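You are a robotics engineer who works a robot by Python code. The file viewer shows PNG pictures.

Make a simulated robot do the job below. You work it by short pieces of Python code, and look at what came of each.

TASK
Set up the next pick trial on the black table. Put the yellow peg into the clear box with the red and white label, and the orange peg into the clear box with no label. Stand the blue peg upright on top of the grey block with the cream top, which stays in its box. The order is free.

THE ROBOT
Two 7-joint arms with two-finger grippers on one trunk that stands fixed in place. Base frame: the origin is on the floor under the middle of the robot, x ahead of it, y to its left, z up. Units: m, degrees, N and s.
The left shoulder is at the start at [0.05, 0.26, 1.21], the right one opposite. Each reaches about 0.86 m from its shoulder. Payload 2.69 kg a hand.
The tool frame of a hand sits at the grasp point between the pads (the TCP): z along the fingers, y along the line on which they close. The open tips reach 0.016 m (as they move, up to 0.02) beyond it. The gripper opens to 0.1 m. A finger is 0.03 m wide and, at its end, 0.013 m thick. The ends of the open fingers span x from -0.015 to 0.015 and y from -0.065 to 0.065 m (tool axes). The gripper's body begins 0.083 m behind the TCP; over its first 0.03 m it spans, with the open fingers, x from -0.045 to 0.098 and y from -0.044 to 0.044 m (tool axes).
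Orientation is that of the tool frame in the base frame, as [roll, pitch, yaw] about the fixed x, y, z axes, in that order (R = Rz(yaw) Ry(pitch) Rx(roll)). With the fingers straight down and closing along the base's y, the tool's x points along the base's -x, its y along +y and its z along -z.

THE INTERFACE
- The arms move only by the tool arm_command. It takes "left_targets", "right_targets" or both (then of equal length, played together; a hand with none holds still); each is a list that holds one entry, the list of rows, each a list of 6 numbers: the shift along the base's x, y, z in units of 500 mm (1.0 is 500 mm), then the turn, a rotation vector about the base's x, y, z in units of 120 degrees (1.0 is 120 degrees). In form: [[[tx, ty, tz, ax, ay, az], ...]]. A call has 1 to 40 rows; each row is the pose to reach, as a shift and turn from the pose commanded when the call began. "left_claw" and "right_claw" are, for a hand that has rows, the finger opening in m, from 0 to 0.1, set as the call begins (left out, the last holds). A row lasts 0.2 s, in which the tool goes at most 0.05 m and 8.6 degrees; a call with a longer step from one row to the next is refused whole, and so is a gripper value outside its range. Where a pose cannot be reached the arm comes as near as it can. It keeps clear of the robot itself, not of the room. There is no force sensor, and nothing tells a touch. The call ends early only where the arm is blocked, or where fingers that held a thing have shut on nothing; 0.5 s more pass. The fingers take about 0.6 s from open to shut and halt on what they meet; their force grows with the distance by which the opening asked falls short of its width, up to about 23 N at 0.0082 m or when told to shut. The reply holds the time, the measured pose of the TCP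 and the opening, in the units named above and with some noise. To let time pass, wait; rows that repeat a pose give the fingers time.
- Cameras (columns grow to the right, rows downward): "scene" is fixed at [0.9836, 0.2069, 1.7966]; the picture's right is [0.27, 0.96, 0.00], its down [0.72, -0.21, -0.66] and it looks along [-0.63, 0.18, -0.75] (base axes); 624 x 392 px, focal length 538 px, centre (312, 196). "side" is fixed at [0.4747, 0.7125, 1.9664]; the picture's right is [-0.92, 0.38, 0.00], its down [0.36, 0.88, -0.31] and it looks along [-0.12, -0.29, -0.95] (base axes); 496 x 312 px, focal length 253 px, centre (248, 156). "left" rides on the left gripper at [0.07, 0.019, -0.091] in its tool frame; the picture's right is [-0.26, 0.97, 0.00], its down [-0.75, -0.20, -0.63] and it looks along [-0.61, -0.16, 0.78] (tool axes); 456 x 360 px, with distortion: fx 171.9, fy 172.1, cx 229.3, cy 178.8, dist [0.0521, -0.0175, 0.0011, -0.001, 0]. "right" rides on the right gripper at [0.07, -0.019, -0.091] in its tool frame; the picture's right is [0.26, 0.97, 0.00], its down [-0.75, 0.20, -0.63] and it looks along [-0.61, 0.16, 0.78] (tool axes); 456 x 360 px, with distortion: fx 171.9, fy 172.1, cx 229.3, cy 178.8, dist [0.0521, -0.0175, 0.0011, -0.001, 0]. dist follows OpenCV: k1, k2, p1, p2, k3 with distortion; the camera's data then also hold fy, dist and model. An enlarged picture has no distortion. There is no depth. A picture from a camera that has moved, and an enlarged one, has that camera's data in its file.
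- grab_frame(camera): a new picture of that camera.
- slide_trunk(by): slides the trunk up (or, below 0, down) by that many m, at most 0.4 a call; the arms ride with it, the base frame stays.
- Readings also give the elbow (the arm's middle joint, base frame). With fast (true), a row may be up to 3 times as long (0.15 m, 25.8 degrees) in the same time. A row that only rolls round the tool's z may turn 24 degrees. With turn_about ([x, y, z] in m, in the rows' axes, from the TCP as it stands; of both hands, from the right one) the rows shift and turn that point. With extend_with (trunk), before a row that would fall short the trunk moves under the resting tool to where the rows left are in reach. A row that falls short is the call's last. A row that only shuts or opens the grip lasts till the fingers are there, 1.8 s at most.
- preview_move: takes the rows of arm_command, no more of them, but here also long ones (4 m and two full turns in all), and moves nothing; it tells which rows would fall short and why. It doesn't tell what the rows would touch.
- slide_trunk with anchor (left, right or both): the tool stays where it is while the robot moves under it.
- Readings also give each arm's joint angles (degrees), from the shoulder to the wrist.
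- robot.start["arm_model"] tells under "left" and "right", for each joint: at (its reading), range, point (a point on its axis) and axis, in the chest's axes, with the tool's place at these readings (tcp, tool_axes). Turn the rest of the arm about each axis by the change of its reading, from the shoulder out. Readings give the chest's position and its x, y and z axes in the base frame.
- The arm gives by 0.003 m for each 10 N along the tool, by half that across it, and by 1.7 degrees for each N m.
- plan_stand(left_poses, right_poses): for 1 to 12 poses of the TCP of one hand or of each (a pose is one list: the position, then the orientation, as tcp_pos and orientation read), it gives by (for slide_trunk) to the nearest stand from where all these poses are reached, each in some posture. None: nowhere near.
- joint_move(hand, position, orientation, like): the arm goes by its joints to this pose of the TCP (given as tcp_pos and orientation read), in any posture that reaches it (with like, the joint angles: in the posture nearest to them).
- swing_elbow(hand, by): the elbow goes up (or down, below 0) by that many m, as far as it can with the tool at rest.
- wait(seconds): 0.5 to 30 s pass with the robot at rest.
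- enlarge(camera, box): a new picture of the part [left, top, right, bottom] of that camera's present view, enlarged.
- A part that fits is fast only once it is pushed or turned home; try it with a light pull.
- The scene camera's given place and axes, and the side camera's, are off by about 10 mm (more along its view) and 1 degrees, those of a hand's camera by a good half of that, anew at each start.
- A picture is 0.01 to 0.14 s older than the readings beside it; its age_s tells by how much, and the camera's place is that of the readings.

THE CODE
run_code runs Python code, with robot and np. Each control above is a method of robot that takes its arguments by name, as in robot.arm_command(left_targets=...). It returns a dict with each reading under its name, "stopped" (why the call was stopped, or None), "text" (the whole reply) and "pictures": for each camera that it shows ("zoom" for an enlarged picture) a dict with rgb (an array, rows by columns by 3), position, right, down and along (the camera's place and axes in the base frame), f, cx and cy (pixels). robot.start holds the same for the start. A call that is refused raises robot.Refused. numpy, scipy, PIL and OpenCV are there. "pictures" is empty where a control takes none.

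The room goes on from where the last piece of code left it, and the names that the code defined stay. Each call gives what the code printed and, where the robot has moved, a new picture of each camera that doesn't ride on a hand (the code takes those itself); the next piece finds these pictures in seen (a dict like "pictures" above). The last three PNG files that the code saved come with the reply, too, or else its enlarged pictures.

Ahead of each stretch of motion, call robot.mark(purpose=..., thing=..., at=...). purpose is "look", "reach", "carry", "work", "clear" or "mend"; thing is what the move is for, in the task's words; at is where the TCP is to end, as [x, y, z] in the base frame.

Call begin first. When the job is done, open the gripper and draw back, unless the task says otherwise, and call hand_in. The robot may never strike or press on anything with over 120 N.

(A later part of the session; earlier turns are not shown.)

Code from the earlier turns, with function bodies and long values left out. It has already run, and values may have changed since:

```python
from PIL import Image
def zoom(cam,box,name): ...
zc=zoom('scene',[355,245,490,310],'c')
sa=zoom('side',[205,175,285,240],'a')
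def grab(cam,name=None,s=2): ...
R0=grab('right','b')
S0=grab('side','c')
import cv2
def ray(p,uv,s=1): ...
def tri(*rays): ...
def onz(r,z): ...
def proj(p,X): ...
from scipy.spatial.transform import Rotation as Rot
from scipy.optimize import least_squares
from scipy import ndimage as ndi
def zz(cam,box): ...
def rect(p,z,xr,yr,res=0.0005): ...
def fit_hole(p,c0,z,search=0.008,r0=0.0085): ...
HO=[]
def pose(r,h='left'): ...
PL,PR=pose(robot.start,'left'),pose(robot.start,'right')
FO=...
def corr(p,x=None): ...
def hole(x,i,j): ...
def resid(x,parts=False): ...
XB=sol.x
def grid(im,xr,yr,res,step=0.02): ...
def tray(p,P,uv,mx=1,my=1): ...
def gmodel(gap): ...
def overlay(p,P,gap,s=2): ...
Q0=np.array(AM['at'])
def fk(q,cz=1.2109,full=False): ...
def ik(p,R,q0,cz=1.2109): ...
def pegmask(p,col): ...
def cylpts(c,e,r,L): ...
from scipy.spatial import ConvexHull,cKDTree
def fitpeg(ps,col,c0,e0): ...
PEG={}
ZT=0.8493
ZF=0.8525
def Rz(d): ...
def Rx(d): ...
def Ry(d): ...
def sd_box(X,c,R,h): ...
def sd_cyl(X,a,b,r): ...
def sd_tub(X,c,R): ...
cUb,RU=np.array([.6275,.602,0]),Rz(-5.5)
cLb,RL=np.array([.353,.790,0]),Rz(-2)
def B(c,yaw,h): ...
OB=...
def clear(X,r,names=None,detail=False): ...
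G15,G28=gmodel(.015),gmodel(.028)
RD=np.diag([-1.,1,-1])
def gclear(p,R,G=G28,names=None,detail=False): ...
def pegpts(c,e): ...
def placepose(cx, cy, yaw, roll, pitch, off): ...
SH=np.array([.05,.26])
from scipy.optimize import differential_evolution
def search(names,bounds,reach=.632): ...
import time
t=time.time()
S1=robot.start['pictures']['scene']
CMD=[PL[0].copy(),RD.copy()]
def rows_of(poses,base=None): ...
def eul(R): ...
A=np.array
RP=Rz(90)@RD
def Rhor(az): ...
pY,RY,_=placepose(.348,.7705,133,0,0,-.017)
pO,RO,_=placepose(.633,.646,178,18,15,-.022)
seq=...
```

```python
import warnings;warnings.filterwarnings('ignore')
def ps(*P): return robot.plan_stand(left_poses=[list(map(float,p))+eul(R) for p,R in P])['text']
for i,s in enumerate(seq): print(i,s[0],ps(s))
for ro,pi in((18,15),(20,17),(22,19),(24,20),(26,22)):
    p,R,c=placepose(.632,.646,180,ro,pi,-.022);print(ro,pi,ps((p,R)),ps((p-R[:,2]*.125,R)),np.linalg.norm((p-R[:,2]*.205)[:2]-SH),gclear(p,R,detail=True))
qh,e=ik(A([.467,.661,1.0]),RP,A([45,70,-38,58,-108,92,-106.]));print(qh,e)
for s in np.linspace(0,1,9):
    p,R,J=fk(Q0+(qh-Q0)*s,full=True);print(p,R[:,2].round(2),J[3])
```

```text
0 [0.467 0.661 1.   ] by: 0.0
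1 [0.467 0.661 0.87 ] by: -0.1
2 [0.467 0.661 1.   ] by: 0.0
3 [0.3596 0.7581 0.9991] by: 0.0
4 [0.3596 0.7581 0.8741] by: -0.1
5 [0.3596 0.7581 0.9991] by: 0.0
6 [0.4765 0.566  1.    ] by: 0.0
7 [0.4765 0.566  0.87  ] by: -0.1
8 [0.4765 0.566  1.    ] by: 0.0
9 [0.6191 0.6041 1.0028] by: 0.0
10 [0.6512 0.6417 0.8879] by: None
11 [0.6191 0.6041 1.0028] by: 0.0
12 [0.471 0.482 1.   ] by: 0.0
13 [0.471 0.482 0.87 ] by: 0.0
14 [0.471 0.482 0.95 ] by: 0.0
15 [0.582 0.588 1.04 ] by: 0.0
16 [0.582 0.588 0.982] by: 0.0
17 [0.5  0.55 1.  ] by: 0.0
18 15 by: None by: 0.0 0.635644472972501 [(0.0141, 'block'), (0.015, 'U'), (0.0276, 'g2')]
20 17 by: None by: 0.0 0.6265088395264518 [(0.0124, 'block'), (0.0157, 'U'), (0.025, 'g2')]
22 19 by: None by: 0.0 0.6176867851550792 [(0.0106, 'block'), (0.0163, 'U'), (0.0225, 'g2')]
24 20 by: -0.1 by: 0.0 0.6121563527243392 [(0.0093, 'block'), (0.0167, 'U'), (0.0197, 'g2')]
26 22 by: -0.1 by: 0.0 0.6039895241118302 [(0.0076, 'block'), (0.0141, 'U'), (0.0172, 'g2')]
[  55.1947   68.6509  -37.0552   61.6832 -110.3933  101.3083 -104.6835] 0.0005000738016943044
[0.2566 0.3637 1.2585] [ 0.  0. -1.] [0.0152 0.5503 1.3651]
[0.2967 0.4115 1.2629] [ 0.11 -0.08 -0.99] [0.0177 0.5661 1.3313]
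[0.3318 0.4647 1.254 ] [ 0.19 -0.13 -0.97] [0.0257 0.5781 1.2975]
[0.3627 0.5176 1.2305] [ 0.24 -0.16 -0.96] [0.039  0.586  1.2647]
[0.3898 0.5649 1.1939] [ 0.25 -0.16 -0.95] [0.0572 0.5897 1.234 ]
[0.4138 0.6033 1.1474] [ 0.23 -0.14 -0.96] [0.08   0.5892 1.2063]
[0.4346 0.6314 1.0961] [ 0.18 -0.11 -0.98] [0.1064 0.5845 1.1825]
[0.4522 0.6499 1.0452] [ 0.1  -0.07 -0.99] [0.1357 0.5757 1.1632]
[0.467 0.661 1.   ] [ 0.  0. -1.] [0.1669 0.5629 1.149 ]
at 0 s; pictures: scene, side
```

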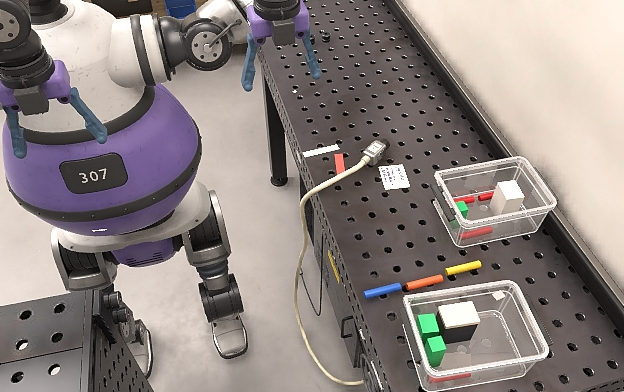

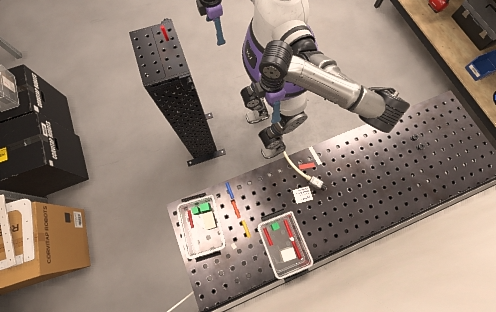

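```python
RYp=Ry(3.5)@Rx(2)@Rz(-0.2)@RP
cY=PEG['yellow'][0]
pYp=cY+[0,-.008,0]-RYp[:,2]*.0145
print(RYp[:,2],pYp,gclear(pYp,RYp,gmodel(.03),detail=True),(pYp+gmodel(.03)[:6,:3]@RYp.T)[:,2].min()-.0078)
ph=pYp-RYp[:,2]*.19
qh,e=ik(ph,RYp,A([55,68,-40,60,-110,100,-105.]));print(ph,qh,e)
robot.mark(purpose='reach',thing='yellow peg',at=list(map(float,pYp)))
r=robot.joint_move(hand='left',position=list(map(float,ph)),orientation=eul(RYp),like=list(map(float,qh)))
print(r['text']);CMD=[ph.copy(),RYp.copy()]
L1=grab('left','a');L1['cam']='left'
```

```text
[-0.061   0.0349 -0.9975] [0.4677 0.67   0.8714] [(0.0088, 'L'), (0.0194, 'clipL'), (0.0307, 'U')] 0.8497479280393415
[0.4793 0.6634 1.0609] [  70.6534   63.7452  -42.68     54.5639 -118.39    111.1543 -108.2078] 0.0013177154075941465
clock: 2.6
left_tcp_pos: [0.4794, 0.6641, 1.0616]
left_orientation: [176.5, 2.0, -90.2]
left_finger_gap: 0.1002
left_joint angles: [71.4, 63.9, -43.9, 54.4, -117.6, 111.0, -108.0]
left_elbow: [0.2056, 0.5497, 1.1705]
right_tcp_pos: [0.3068, 0.0126, 1.2496]
right_orientation: [-180.0, 0.0, -180.0]
right_finger_gap: 0.1
right_joint angles: [121.5, 10.2, -77.5, 100.2, -55.7, 100.3, -83.3]
right_elbow: [0.3287, -0.3008, 1.3842]
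trunk travel left (down, up): [-0.268, 0.054]
chest position: [0.0009, -0.0012, 1.21]
chest axes: [[1.0, -0.0001, 0.0001], [0.0001, 1.0, -0.0001], [-0.0001, 0.0001, 1.0]]
at 3 s; pictures: scene, side, a.png
```

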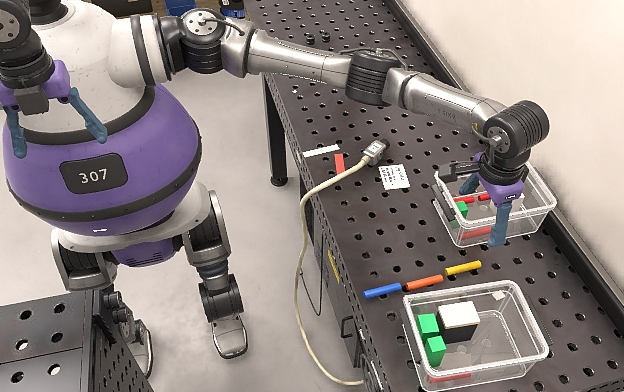

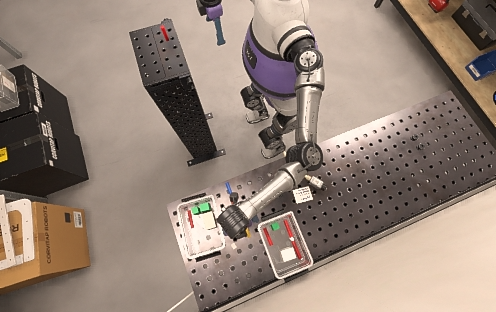

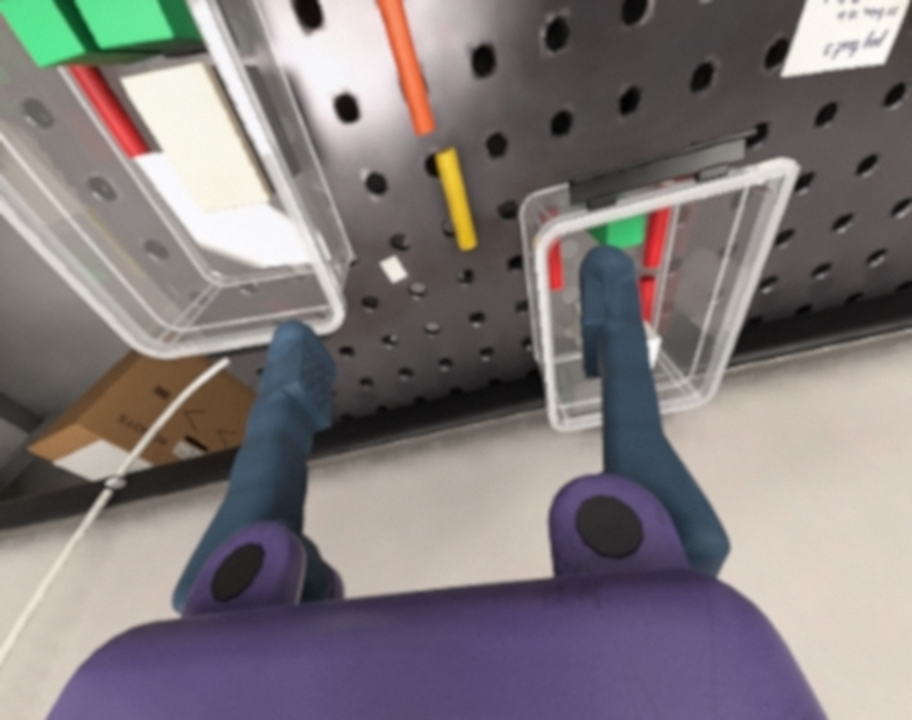

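```python
P1=pose(r)
def add_holes(tiles):
    n=0;d=[]
    for p in tiles:
        q=corr(p)
        for i in range(-5,6):
            for j in range(0,8):
                h=hole(XB,i,j);f=fit_hole(q,h[:2],h[2],0.004)
                if f and f[2]>0.85: HO.append((p,i,j,proj(q,f[0])[0]));n+=1;d.append(f[0]-h)
    print(n,np.median(d,0),np.std(d,0))
t1=[zz('left',b) for b in([140,0,290,118],[270,0,420,118],[170,80,280,167])]
add_holes(t1)
f1=zoom('scene',[430,150,560,255],'a');f1['cam']='scene'
Image.fromarray(overlay(f1,P1,.1)).save('b.png')
for ro,pi in((16,13),(18,15),(20,17),(22,19),(24,20)):
    p,R,c=placepose(.634,.646,180,ro,pi,-.022)
    print(ro,pi,robot.preview_move(left_targets=rows_of([(pYp,RYp),(A([.4765,.566,1.0]),RP),(p-R[:,2]*.125,R),(p+[0,0,.08],R),(p,R)]))['text'])
```

```text
19 [-0.0005 -0.0001  0.    ] [0.0005 0.0003 0.    ]
a {'f': 2010.4, 'cx': -371.2, 'cy': 171.7} (392, 624, 3)
16 13 left hand would fall short: row 5 (row 5: the arm is stretched; short by 0.04 m and 0.0 degrees; the last pose is in reach with the trunk moved by -0.05 m; with extend_with the robot looks for a place from which the rows are in reach)
18 15 every row is in reach
20 17 every row is in reach
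22 19 every row is in reach
24 20 every row is in reach
at 3 s; pictures: scene, side, a.png, b.png
```

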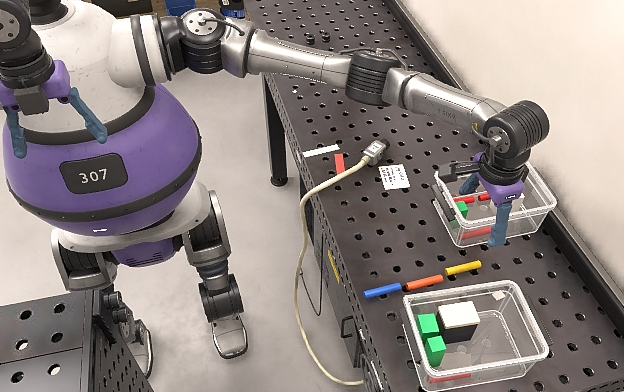

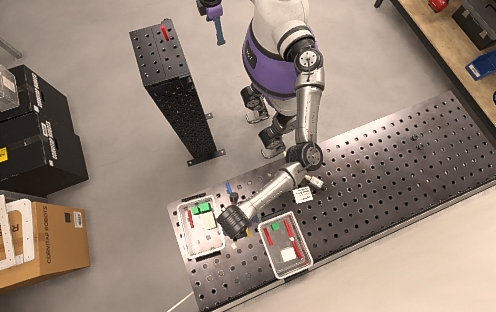

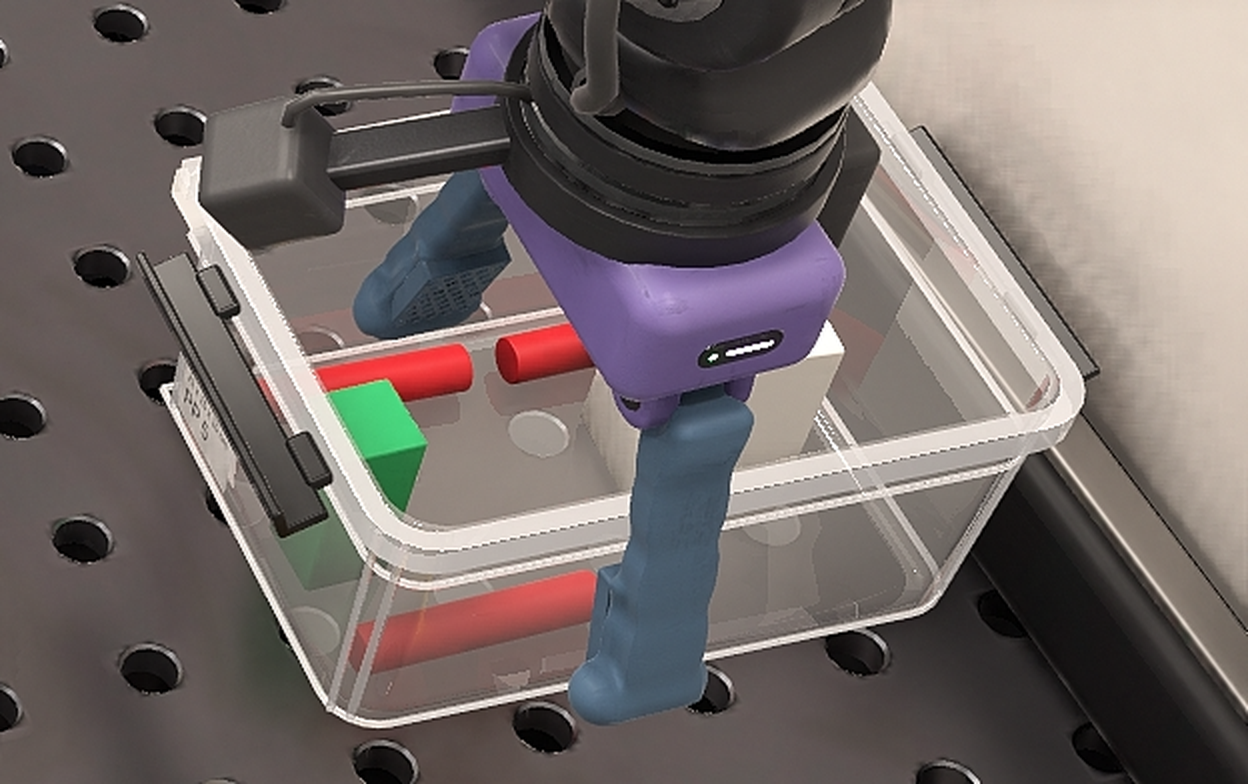

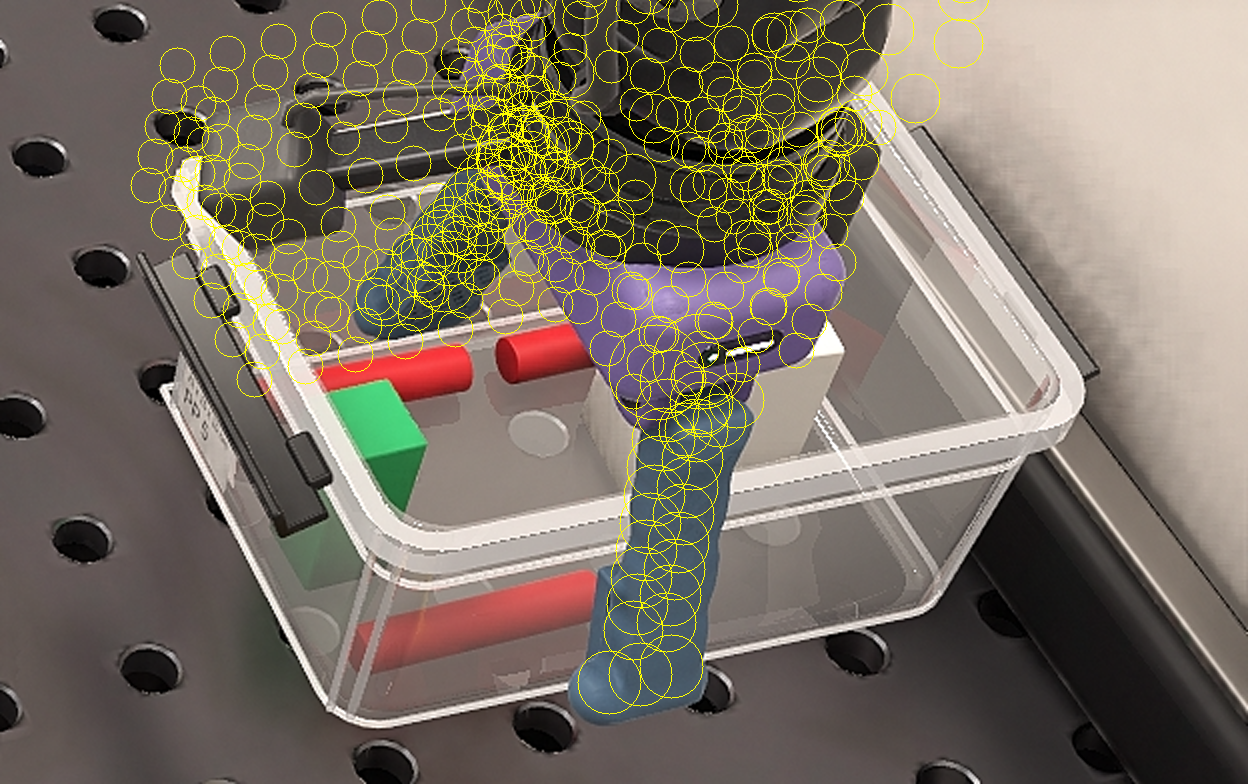

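```python
FO+=[(f1,P1,'b',1,-1,(603,691)),(f1,P1,'b',1,1,(386,306)),(f1,P1,'h',1,-1,(630,404))]
sol=least_squares(resid,XB,loss='soft_l1',x_scale=0.01);XB=sol.x;print(XB[24:])
for col in PEG: PEG[col]=fitpeg([zc,sa],col,PEG[col][0],(0,1,0));print(col,PEG[col][:3])
from scipy.spatial.transform import Slerp
def path(way,v=.036,w=7.0,blend=.03,nmin=2,start=None):
    P=[tuple(start or CMD)]+list(way)
    seg=[max(np.linalg.norm(b[0]-a[0])/v,np.degrees(Rot.from_matrix(b[1]@a[1].T).magnitude())/w,1e-3) for a,b in zip(P,P[1:])]
    s=np.r_[0,np.cumsum(seg)];N=600;u=np.linspace(0,s[-1],N)
    X=np.stack([np.interp(u,s,[p[0][k] for p in P]) for k in range(3)],1)
    Qs=Slerp(s,Rot.from_matrix([p[1] for p in P]))(u).as_quat()
    for i in range(1,N):
        if Qs[i]@Qs[i-1]<0: Qs[i]*=-1
    Y=np.hstack([X,Qs]);k=min(N-2,int(blend/v/s[-1]*N))
    if k>1 and len(P)>2:
        Yp=np.pad(Y,((k,k),(0,0)),mode='reflect',reflect_type='odd');ker=np.hanning(2*k+1);ker/=ker.sum()
        Y=np.stack([np.convolve(Yp[:,j],ker,'valid') for j in range(7)],1)
    n=max(nmin,int(np.ceil(s[-1]+2.5)));t=np.linspace(0,n,2000);vel=np.minimum(1,np.minimum(t/2,(n-t)/3));c=np.cumsum(vel);c/=c[-1]
    out=[]
    for f in np.interp(np.arange(1,n+1),t,c):
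        y=np.array([np.interp(f*s[-1],u,Y[:,j]) for j in range(7)]);out.append((y[:3],Rot.from_quat(y[3:]).as_matrix()))
    out[-1]=(P[-1][0].copy(),P[-1][1].copy());return out
def go(poses,claw=None):
    global CMD,r
    kw={} if claw is None else {'left_claw':claw}
    r=robot.arm_command(left_targets=rows_of(poses),**kw)
    CMD=[poses[-1][0].copy(),poses[-1][1].copy()];p,R=pose(r)
    print('stopped',r['stopped'],'t',r['clock'],'pos',p,'err',p-CMD[0],np.degrees(Rot.from_matrix(R@CMD[1].T).as_rotvec()).round(2),'gap',r['left_finger_gap'],r['left_joint angles'],r['left_elbow'],r['chest position'])
    if r['stopped']: print(r['text'])
    return r
cY=PEG['yellow'][0];pYp=cY+[0,-.008,0]-RYp[:,2]*.0148;print(pYp)
go(path([(pYp,RYp)]),.028)
f2=zoom('scene',[420,225,510,290],'a');f2['cam']='scene'
f3=zoom('left',[160,90,290,200],'b');f3['cam']='left'
f4=zoom('right',[365,145,440,205],'c');f4['cam']='right'
```

```text
[ 0.4256  0.4997  0.8491 -0.0023  0.05    0.0081  0.0582  0.0085  0.0116
  0.0322 -0.0744]
blue (array([0.4707, 0.4997, 0.858 ]), array([0.0043, 1.    , 0.0013]), np.float64(0.007156898693930421))
orange (array([0.4759, 0.5883, 0.8583]), array([ 0.0013,  1.    , -0.0029]), np.float64(0.007707927970481266))
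yellow (array([0.4662, 0.6784, 0.8583]), array([ 0.0016,  1.    , -0.0064]), np.float64(0.007617282408086222))
[0.4671 0.6699 0.8731]
stopped None t 4.8 pos [0.4675 0.6703 0.8718] err [ 0.0004  0.0004 -0.0013] [ 0.12 -0.01  0.12] gap 0.0279 [49.6, 62.8, -45.8, 50.9, -110.7, 87.2, -107.9] [0.1846, 0.544, 1.1131] [0.001, -0.0013, 1.21]
a {'f': 3247.6, 'cx': -610.7, 'cy': -174.9} (392, 624, 3)
b {'f': 567.9, 'cx': 241.5, 'cy': 289.7} (360, 456, 3)
c {'f': 1056.3, 'cx': -805.2, 'cy': 203.4} (360, 456, 3)
at 5 s; pictures: scene, side, a.png, b.png, c.png
```

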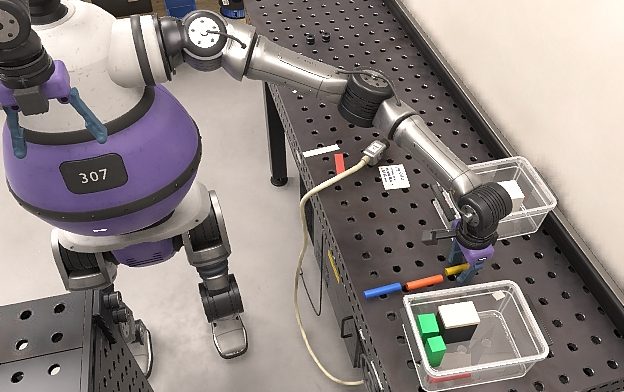

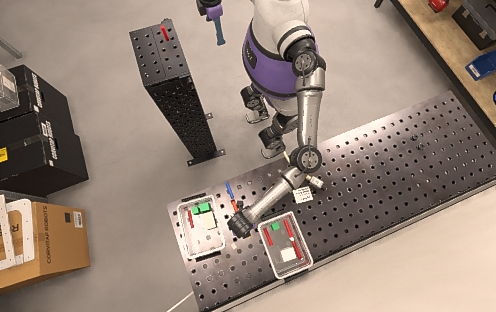

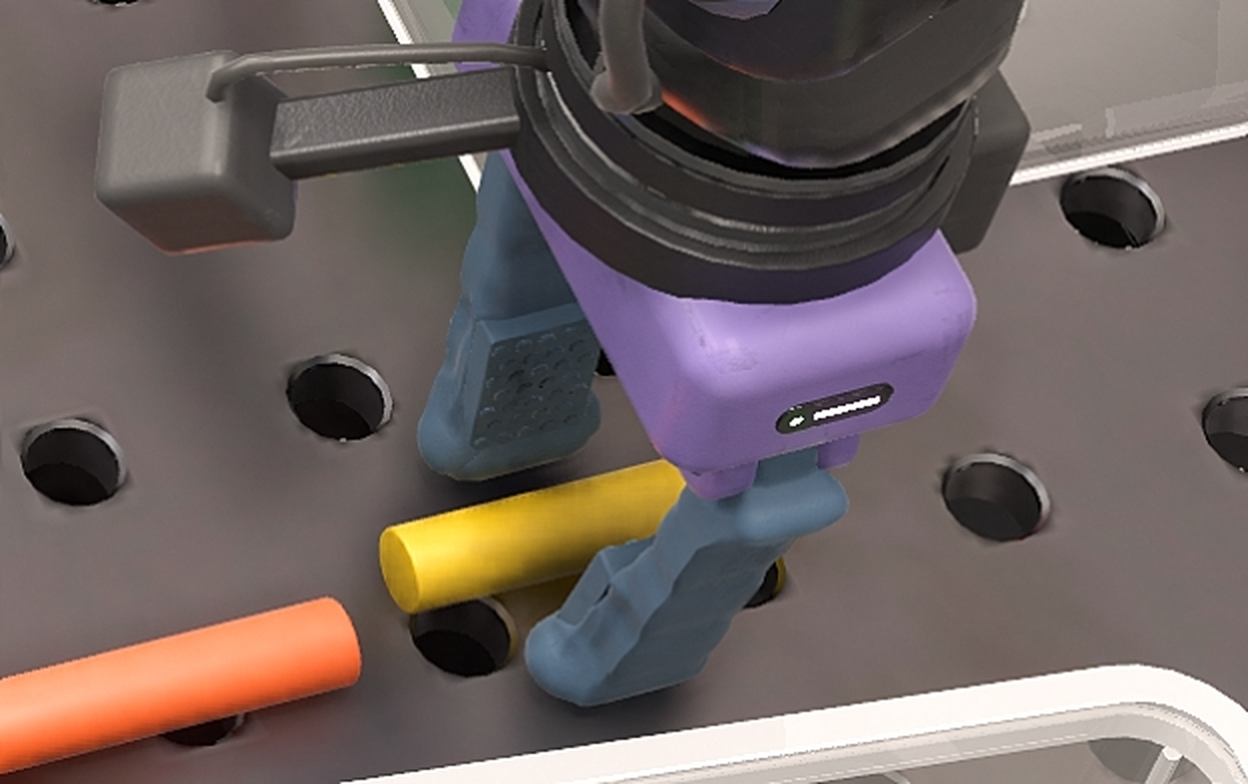

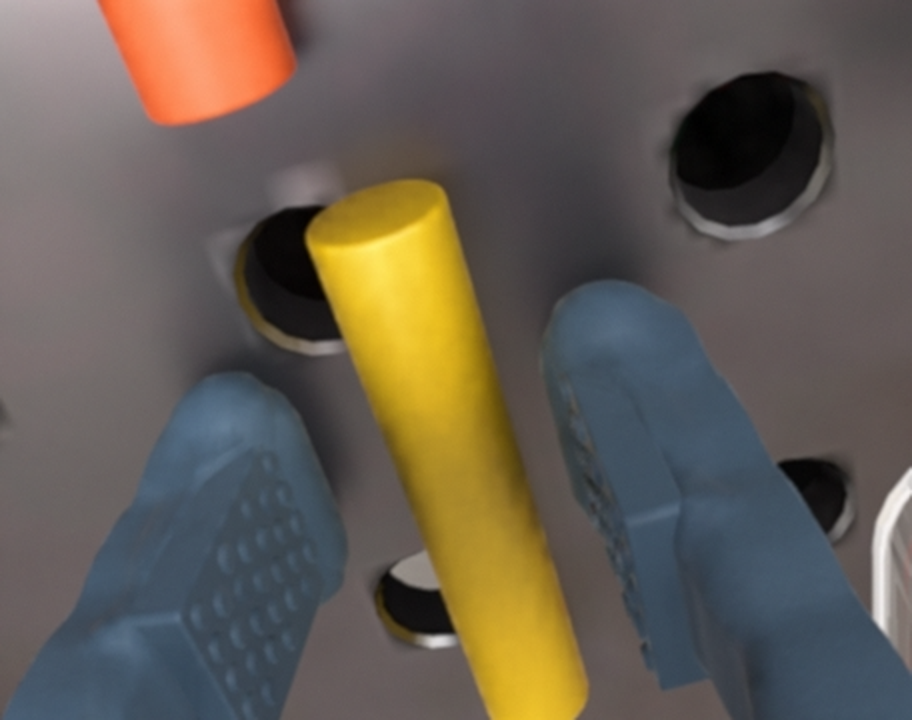

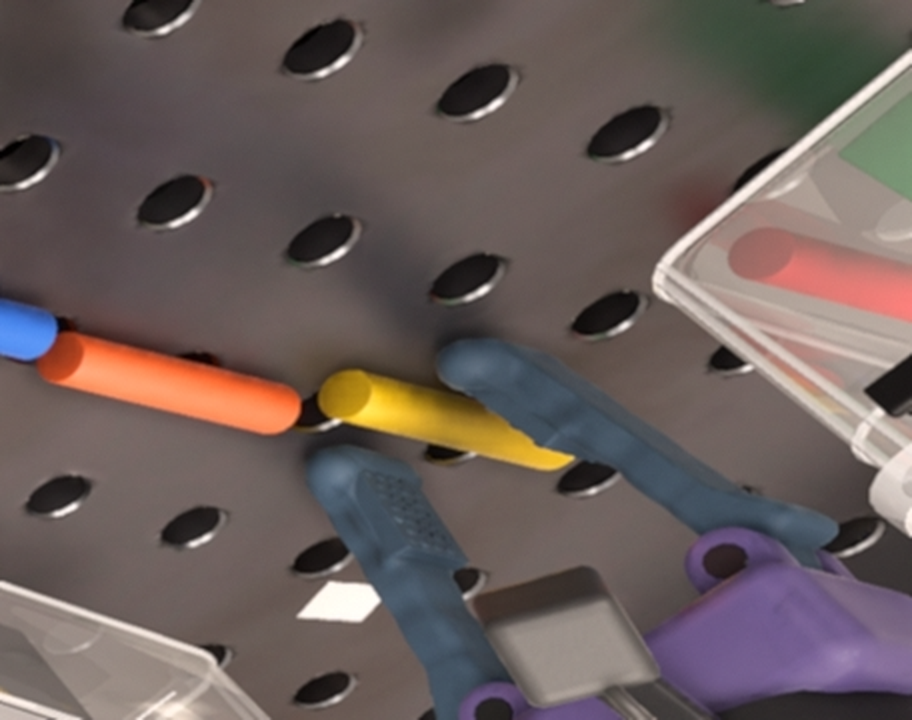

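```python
P2=pose(r)
z5=zz('left',[150,90,310,216])
c,e,rr,L,sd=fitpeg([zc,sa,z5],'yellow',cY,(0,1,0));print(c,e,rr,L,sd,'tool',P2[1].T@(c-P2[0]))
print('balls',tri(ray(corr(f2),(565,657),2),ray(corr(f4),(335,474),2),ray(corr(f3),(232,440),2)),tri(ray(corr(f2),(457,438),2),ray(corr(f4),(466,365),2),ray(corr(f3),(615,350),2)))
go([tuple(CMD)],0.0)
f3=zoom('left',[150,90,310,216],'b');f3['cam']='left'
f2=zoom('scene',[420,225,510,290],'a');f2['cam']='scene'
```

```text
[0.466  0.6784 0.8579] [ 0.004   1.     -0.0053] 0.007549812831527797 0.07516368437401923 0.6250834900277302 tool [-0.0075  0.0007  0.0143]
balls (array([0.4903, 0.6602, 0.8601]), [0.0007, 0.0006, 0.0008]) (array([0.4458, 0.6609, 0.8615]), [0.0003, 0.0006, 0.0009])
stopped None t 5.6 pos [0.4673 0.6705 0.8722] err [ 0.0002  0.0006 -0.0009] [ 0.12 -0.01  0.12] gap 0.0132 [49.5, 62.9, -45.8, 51.0, -110.7, 87.2, -107.9] [0.1846, 0.544, 1.1131] [0.001, -0.0013, 1.21]
b {'f': 495.4, 'cx': 225.6, 'cy': 252.7} (360, 456, 3)
a {'f': 3247.6, 'cx': -610.7, 'cy': -174.9} (392, 624, 3)
at 6 s; pictures: scene, side, b.png, a.png
```

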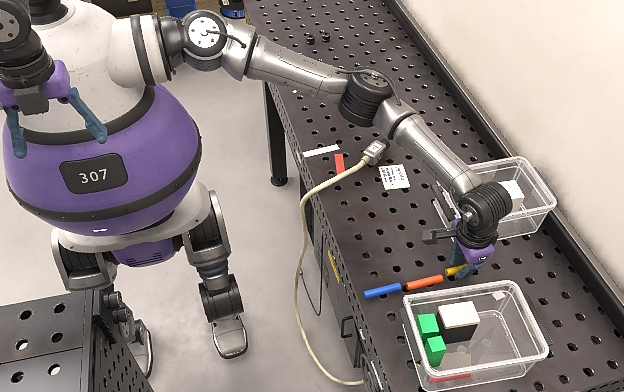

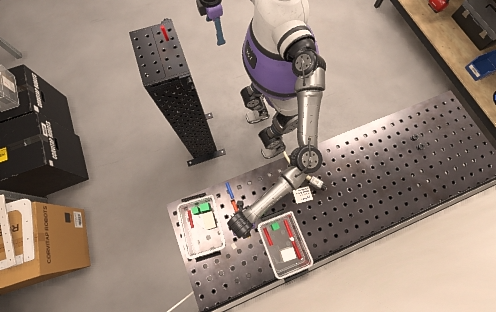

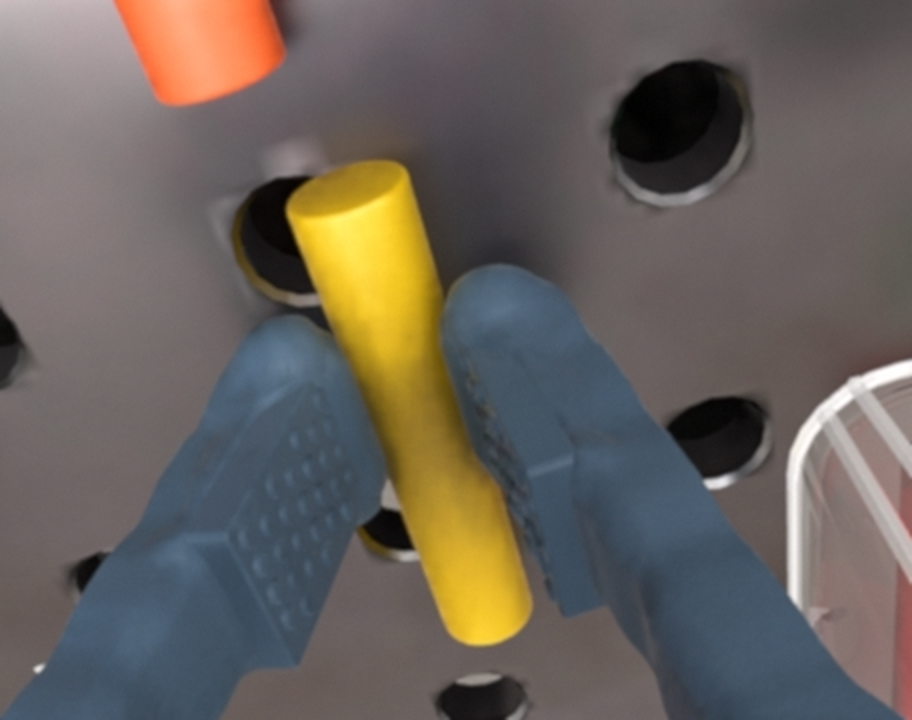

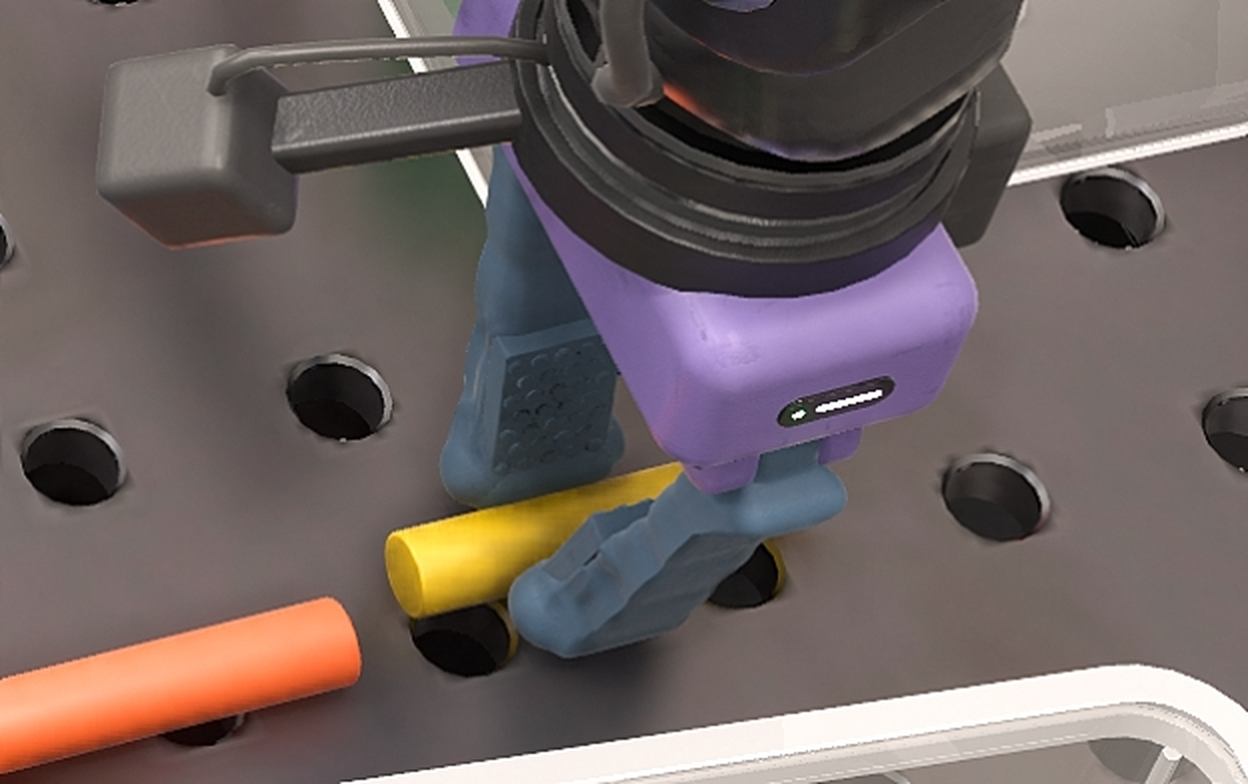

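```python
ZT=.8502;ZF=.8535
def placepose(cx,cy,yaw,roll,pitch,off,dz=.0145):
    R=Rz(yaw)@RD@Ry(pitch)@Rx(roll);pc=R@[off,0,dz]
    low=min((G28[:6,:3]@R.T)[:,2].min()-.008,pc[2]-.0075-abs(R[2,0])*.0375)
    p=np.array([cx-pc[0],cy-pc[1],ZF+.001-low]);return p,R,p+pc
vY=search(['L','white','g3','r1','r2','r3','clipL','wall'],[(.32,.38),(.74,.80),(105,160),(-5,5),(-3,3),(-.0081,-.008)],.62)
pY,RY,cYp=placepose(*vY)
robot.mark(purpose='carry',thing='yellow peg',at=list(map(float,pY)))
m0=pegmask(f3,'yellow')
go(path([(pYp+[.002,-.002,.025],RYp)]))
f5=zoom('left',[150,90,310,216],'b');f5['cam']='left';m1=pegmask(f5,'yellow')
print(ndi.center_of_mass(m0),m0.sum(),ndi.center_of_mass(m1),m1.sum(),np.where(m0)[0].min(),np.where(m1)[0].min(),np.where(m0)[0].max(),np.where(m1)[0].max())
```

```text
[  0.3452   0.7714 124.732    0.9809   0.0783  -0.0081] [0.3496 0.7646 0.8766] drop 0.0011 [(0.008, 'g3'), (0.0081, 'r3'), (0.009, 'clipL')] [(0.006, 'r2'), (0.006, 'white'), (0.0061, 'g3')] 0.5837918451983626
stopped None t 6.7 pos [0.4682 0.6675 0.898 ] err [-0.0009 -0.0004 -0.0001] [ 0.12 -0.01  0.12] gap 0.0132 [51.3, 64.3, -45.6, 53.6, -110.6, 90.2, -106.7] [0.1796, 0.5487, 1.1235] [0.001, -0.0013, 1.21]
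b {'f': 495.4, 'cx': 225.6, 'cy': 252.7} (360, 456, 3)
(np.float64(193.5647347974312), np.float64(205.1604693570126)) 12613 (np.float64(192.98066254556983), np.float64(205.1347281661119)) 12618 79 79 322 321
at 7 s; pictures: scene, side, b.png
```

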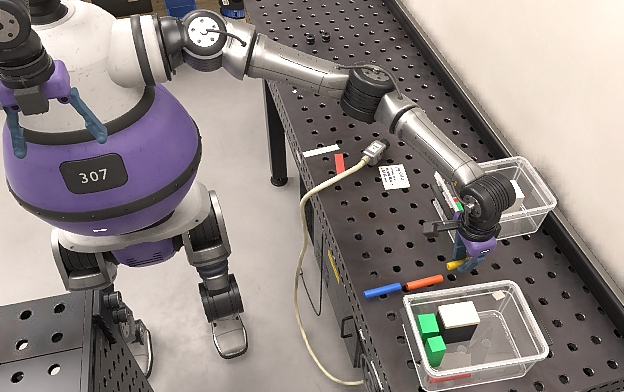

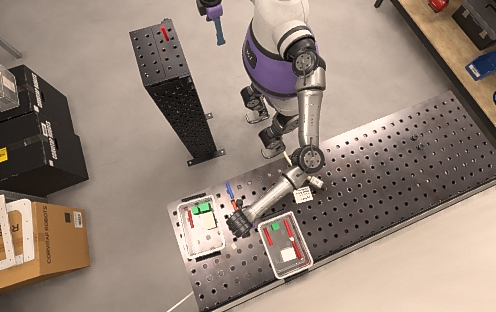

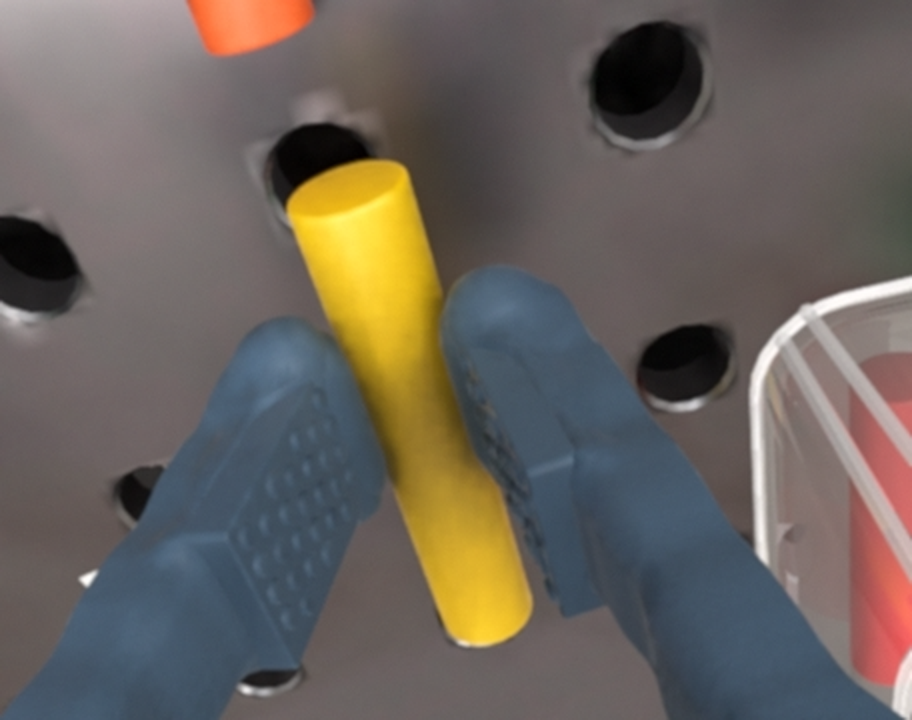

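```python
def check(poses,G=G15,peg=None,start=None):
    prev=start or CMD;out=[]
    for p,R in poses:
        g=min(gclear(p,R,G,detail=True)[0],gclear((p+prev[0])/2,R,G,detail=True)[0]);k=None
        if peg is not None: k=clear(pegpts(p+R@peg[0],R@peg[1]),0,detail=True)[0]
        print(p,round(np.linalg.norm(p-prev[0]),3),round(np.degrees(Rot.from_matrix(R@prev[1].T).magnitude()),1),g,k);prev=(p,R);out.append(min(g[0],k[0] if k else 1))
    return min(out)
pY,RY,cYp=placepose(.3460,.7712,127,0,0,-.008)
pegY=(A([-.008,0,.0145]),A([1.,0,0]))
pp=path([(A([.470,.667,1.005]),RYp),(A([pY[0],pY[1],1.005]),RY),(A([pY[0],pY[1],.965]),RY)],blend=.04)
if check(pp,peg=pegY)>.008:
    print(robot.preview_move(left_targets=rows_of(pp+[(pY,RY)]))['text'])
    go(pp)
    f5=zoom('left',[110,40,350,230],'a');f5['cam']='left'
    f6=zoom('scene',[420,145,570,255],'b');f6['cam']='scene'
    def draw(p,sets,name):
        q=corr(p);im=cv2.resize(p['rgb'],None,fx=2,fy=2,interpolation=cv2.INTER_CUBIC)
        for X in sets:
            uv=(proj(q,X)+.5)*2;h=ConvexHull(uv);cv2.polylines(im,[uv[h.vertices].astype(np.int32)],True,(0,255,255),1)
        Image.fromarray(im).save(name+'.png')
    def top(c,yaw,h): return A(c)+A([[a*h[0],b*h[1],h[2]] for a in(-1,1) for b in(-1,1)])@Rz(yaw).T
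    draw(f5,[cylpts(cYp,RY[:,0],.0075,.075),top((.3535,.8315,.891),-5,(.025,.021,.04)),top((.3535,.717,.882),-2,(.0135,.0135,.032)),cylpts(A([.3945,.743,.861]),A([0,1.,0]),.0075,.075),cylpts(A([.302,.747,.861]),A([.077,1.,0]),.0075,.075)],'a')
```

```text
[0.4691 0.6678 0.907 ] 0.009 0.0 (0.0211, 'L') (0.0432, 'L')
[0.4694 0.6676 0.9339] 0.027 0.0 (0.0231, 'L') (0.0412, 'L')
[0.4697 0.6673 0.9697] 0.036 0.0 (0.0265, 'L') (0.0361, 'L')
[0.4662 0.6702 0.9993] 0.03 1.2 (0.0341, 'L') (0.0466, 'L')
[0.4476 0.6854 1.005 ] 0.025 5.8 (0.0399, 'L') (0.0388, 'L')
[0.4255 0.7035 1.005 ] 0.029 7.0 (0.0388, 'L') (0.035, 'L')
[0.4034 0.7217 1.005 ] 0.029 7.0 (0.0379, 'L') (0.0345, 'L')
[0.3813 0.7398 1.005 ] 0.029 7.0 (0.039, 'L') (0.0408, 'L')
[0.36   0.7573 1.0037] 0.028 6.7 (0.0474, 'L') (0.0516, 'L')
[0.3514 0.7644 0.9879] 0.019 2.7 (0.0474, 'white') (0.0368, 'white')
[0.3508 0.7648 0.9709] 0.017 0.2 (0.0339, 'white') (0.0212, 'white')
[0.3508 0.7648 0.965 ] 0.006 0.0 (0.0301, 'white') (0.0162, 'white')
every row is in reach
stopped None t 9.4 pos [0.3513 0.7652 0.9649] err [ 0.0005  0.0004 -0.0001] [ 0.08  0.06 -0.1 ] gap 0.0132 [41.4, 86.2, -44.5, 57.5, -90.8, 86.0, -83.0] [0.086, 0.5885, 1.1929] [0.001, -0.0011, 1.21]
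a {'f': 331.6, 'cx': 226.2, 'cy': 261.4} (360, 456, 3)
b {'f': 1919.0, 'cx': -340.1, 'cy': 181.7} (392, 624, 3)
at 9 s; pictures: scene, side, b.png, a.png
```

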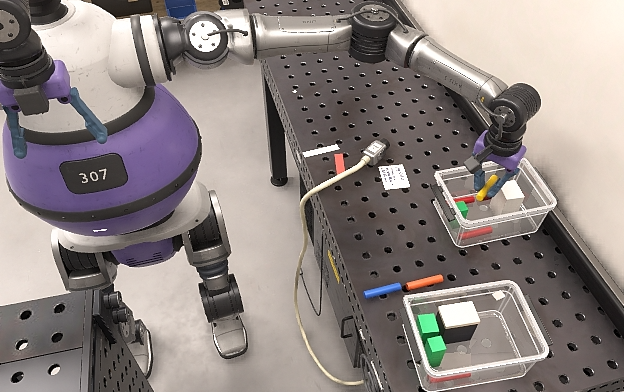

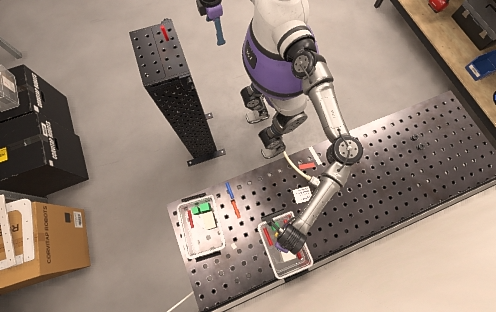

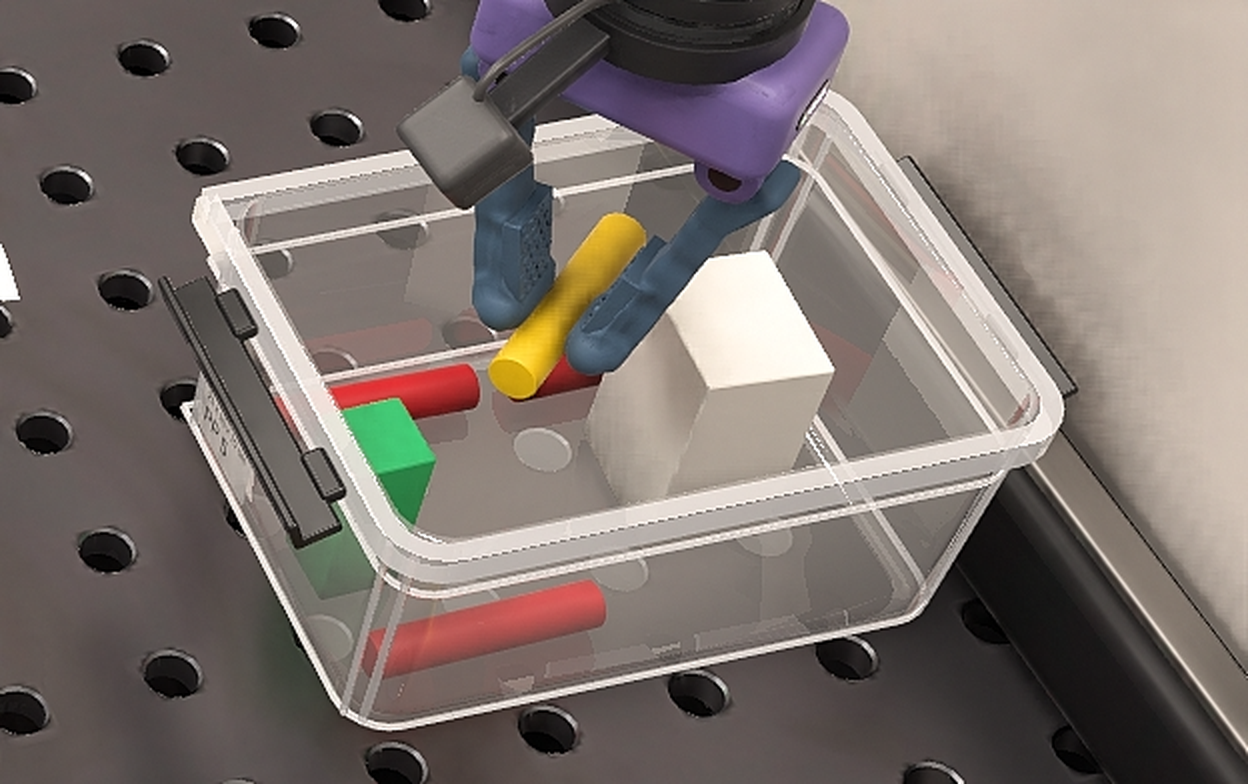

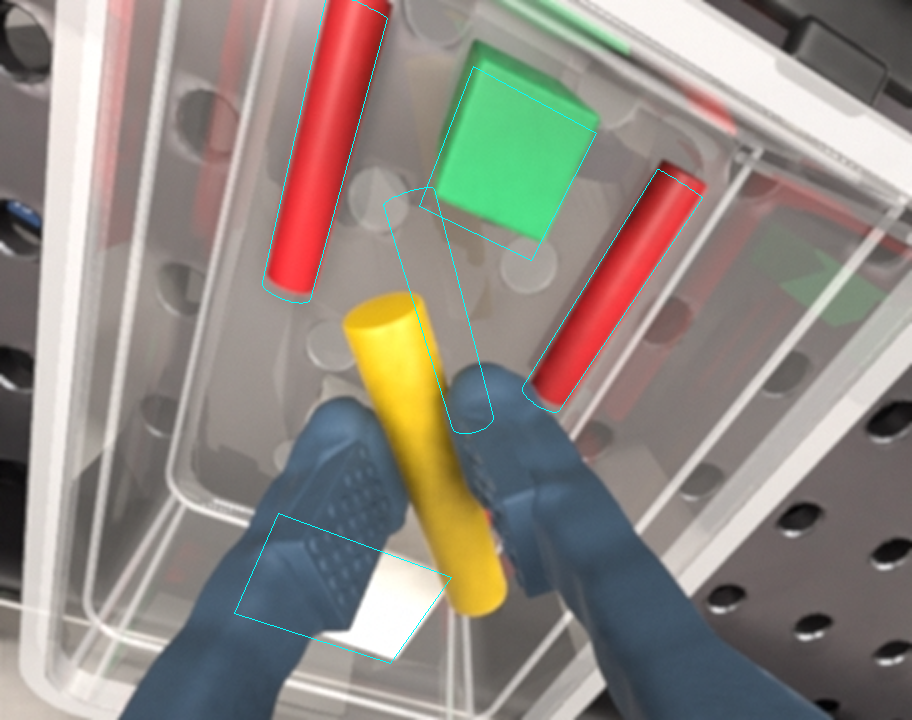

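```python
go(path([(pY+[0,-.001,.0008],RY)],v=.022))
f5=zoom('left',[110,40,350,230],'a');f5['cam']='left'
if not r['stopped'] and abs(pose(r)[0]-CMD[0]).max()<.003:
    robot.mark(purpose='clear',thing='yellow peg',at=[float(pY[0]),float(pY[1]),1.0])
    go([tuple(CMD)],.026)
    f5=zoom('left',[110,40,350,230],'b');f5['cam']='left'
f6=zoom('scene',[420,145,570,255],'c');f6['cam']='scene'
```

```text
stopped None t 11.1 pos [0.3514 0.765  0.8776] err [0.0006 0.0012 0.0003] [ 0.16  0.12 -0.1 ] gap 0.0132 [34.7, 81.1, -48.0, 52.5, -88.1, 75.3, -84.8] [0.0983, 0.5854, 1.1624] [0.0009, -0.0015, 1.21]
a {'f': 331.6, 'cx': 226.2, 'cy': 261.4} (360, 456, 3)
stopped None t 11.6 pos [0.3515 0.7642 0.8756] err [ 0.0007  0.0004 -0.0017] [ 0.16  0.12 -0.2 ] gap 0.0261 [34.6, 81.0, -48.1, 52.6, -88.2, 75.1, -84.7] [0.0983, 0.5854, 1.1624] [0.0011, -0.0012, 1.21]
b {'f': 331.6, 'cx': 226.2, 'cy': 261.4} (360, 456, 3)
c {'f': 1919.0, 'cx': -340.1, 'cy': 181.7} (392, 624, 3)
at 12 s; pictures: scene, side, a.png, b.png, c.png
```

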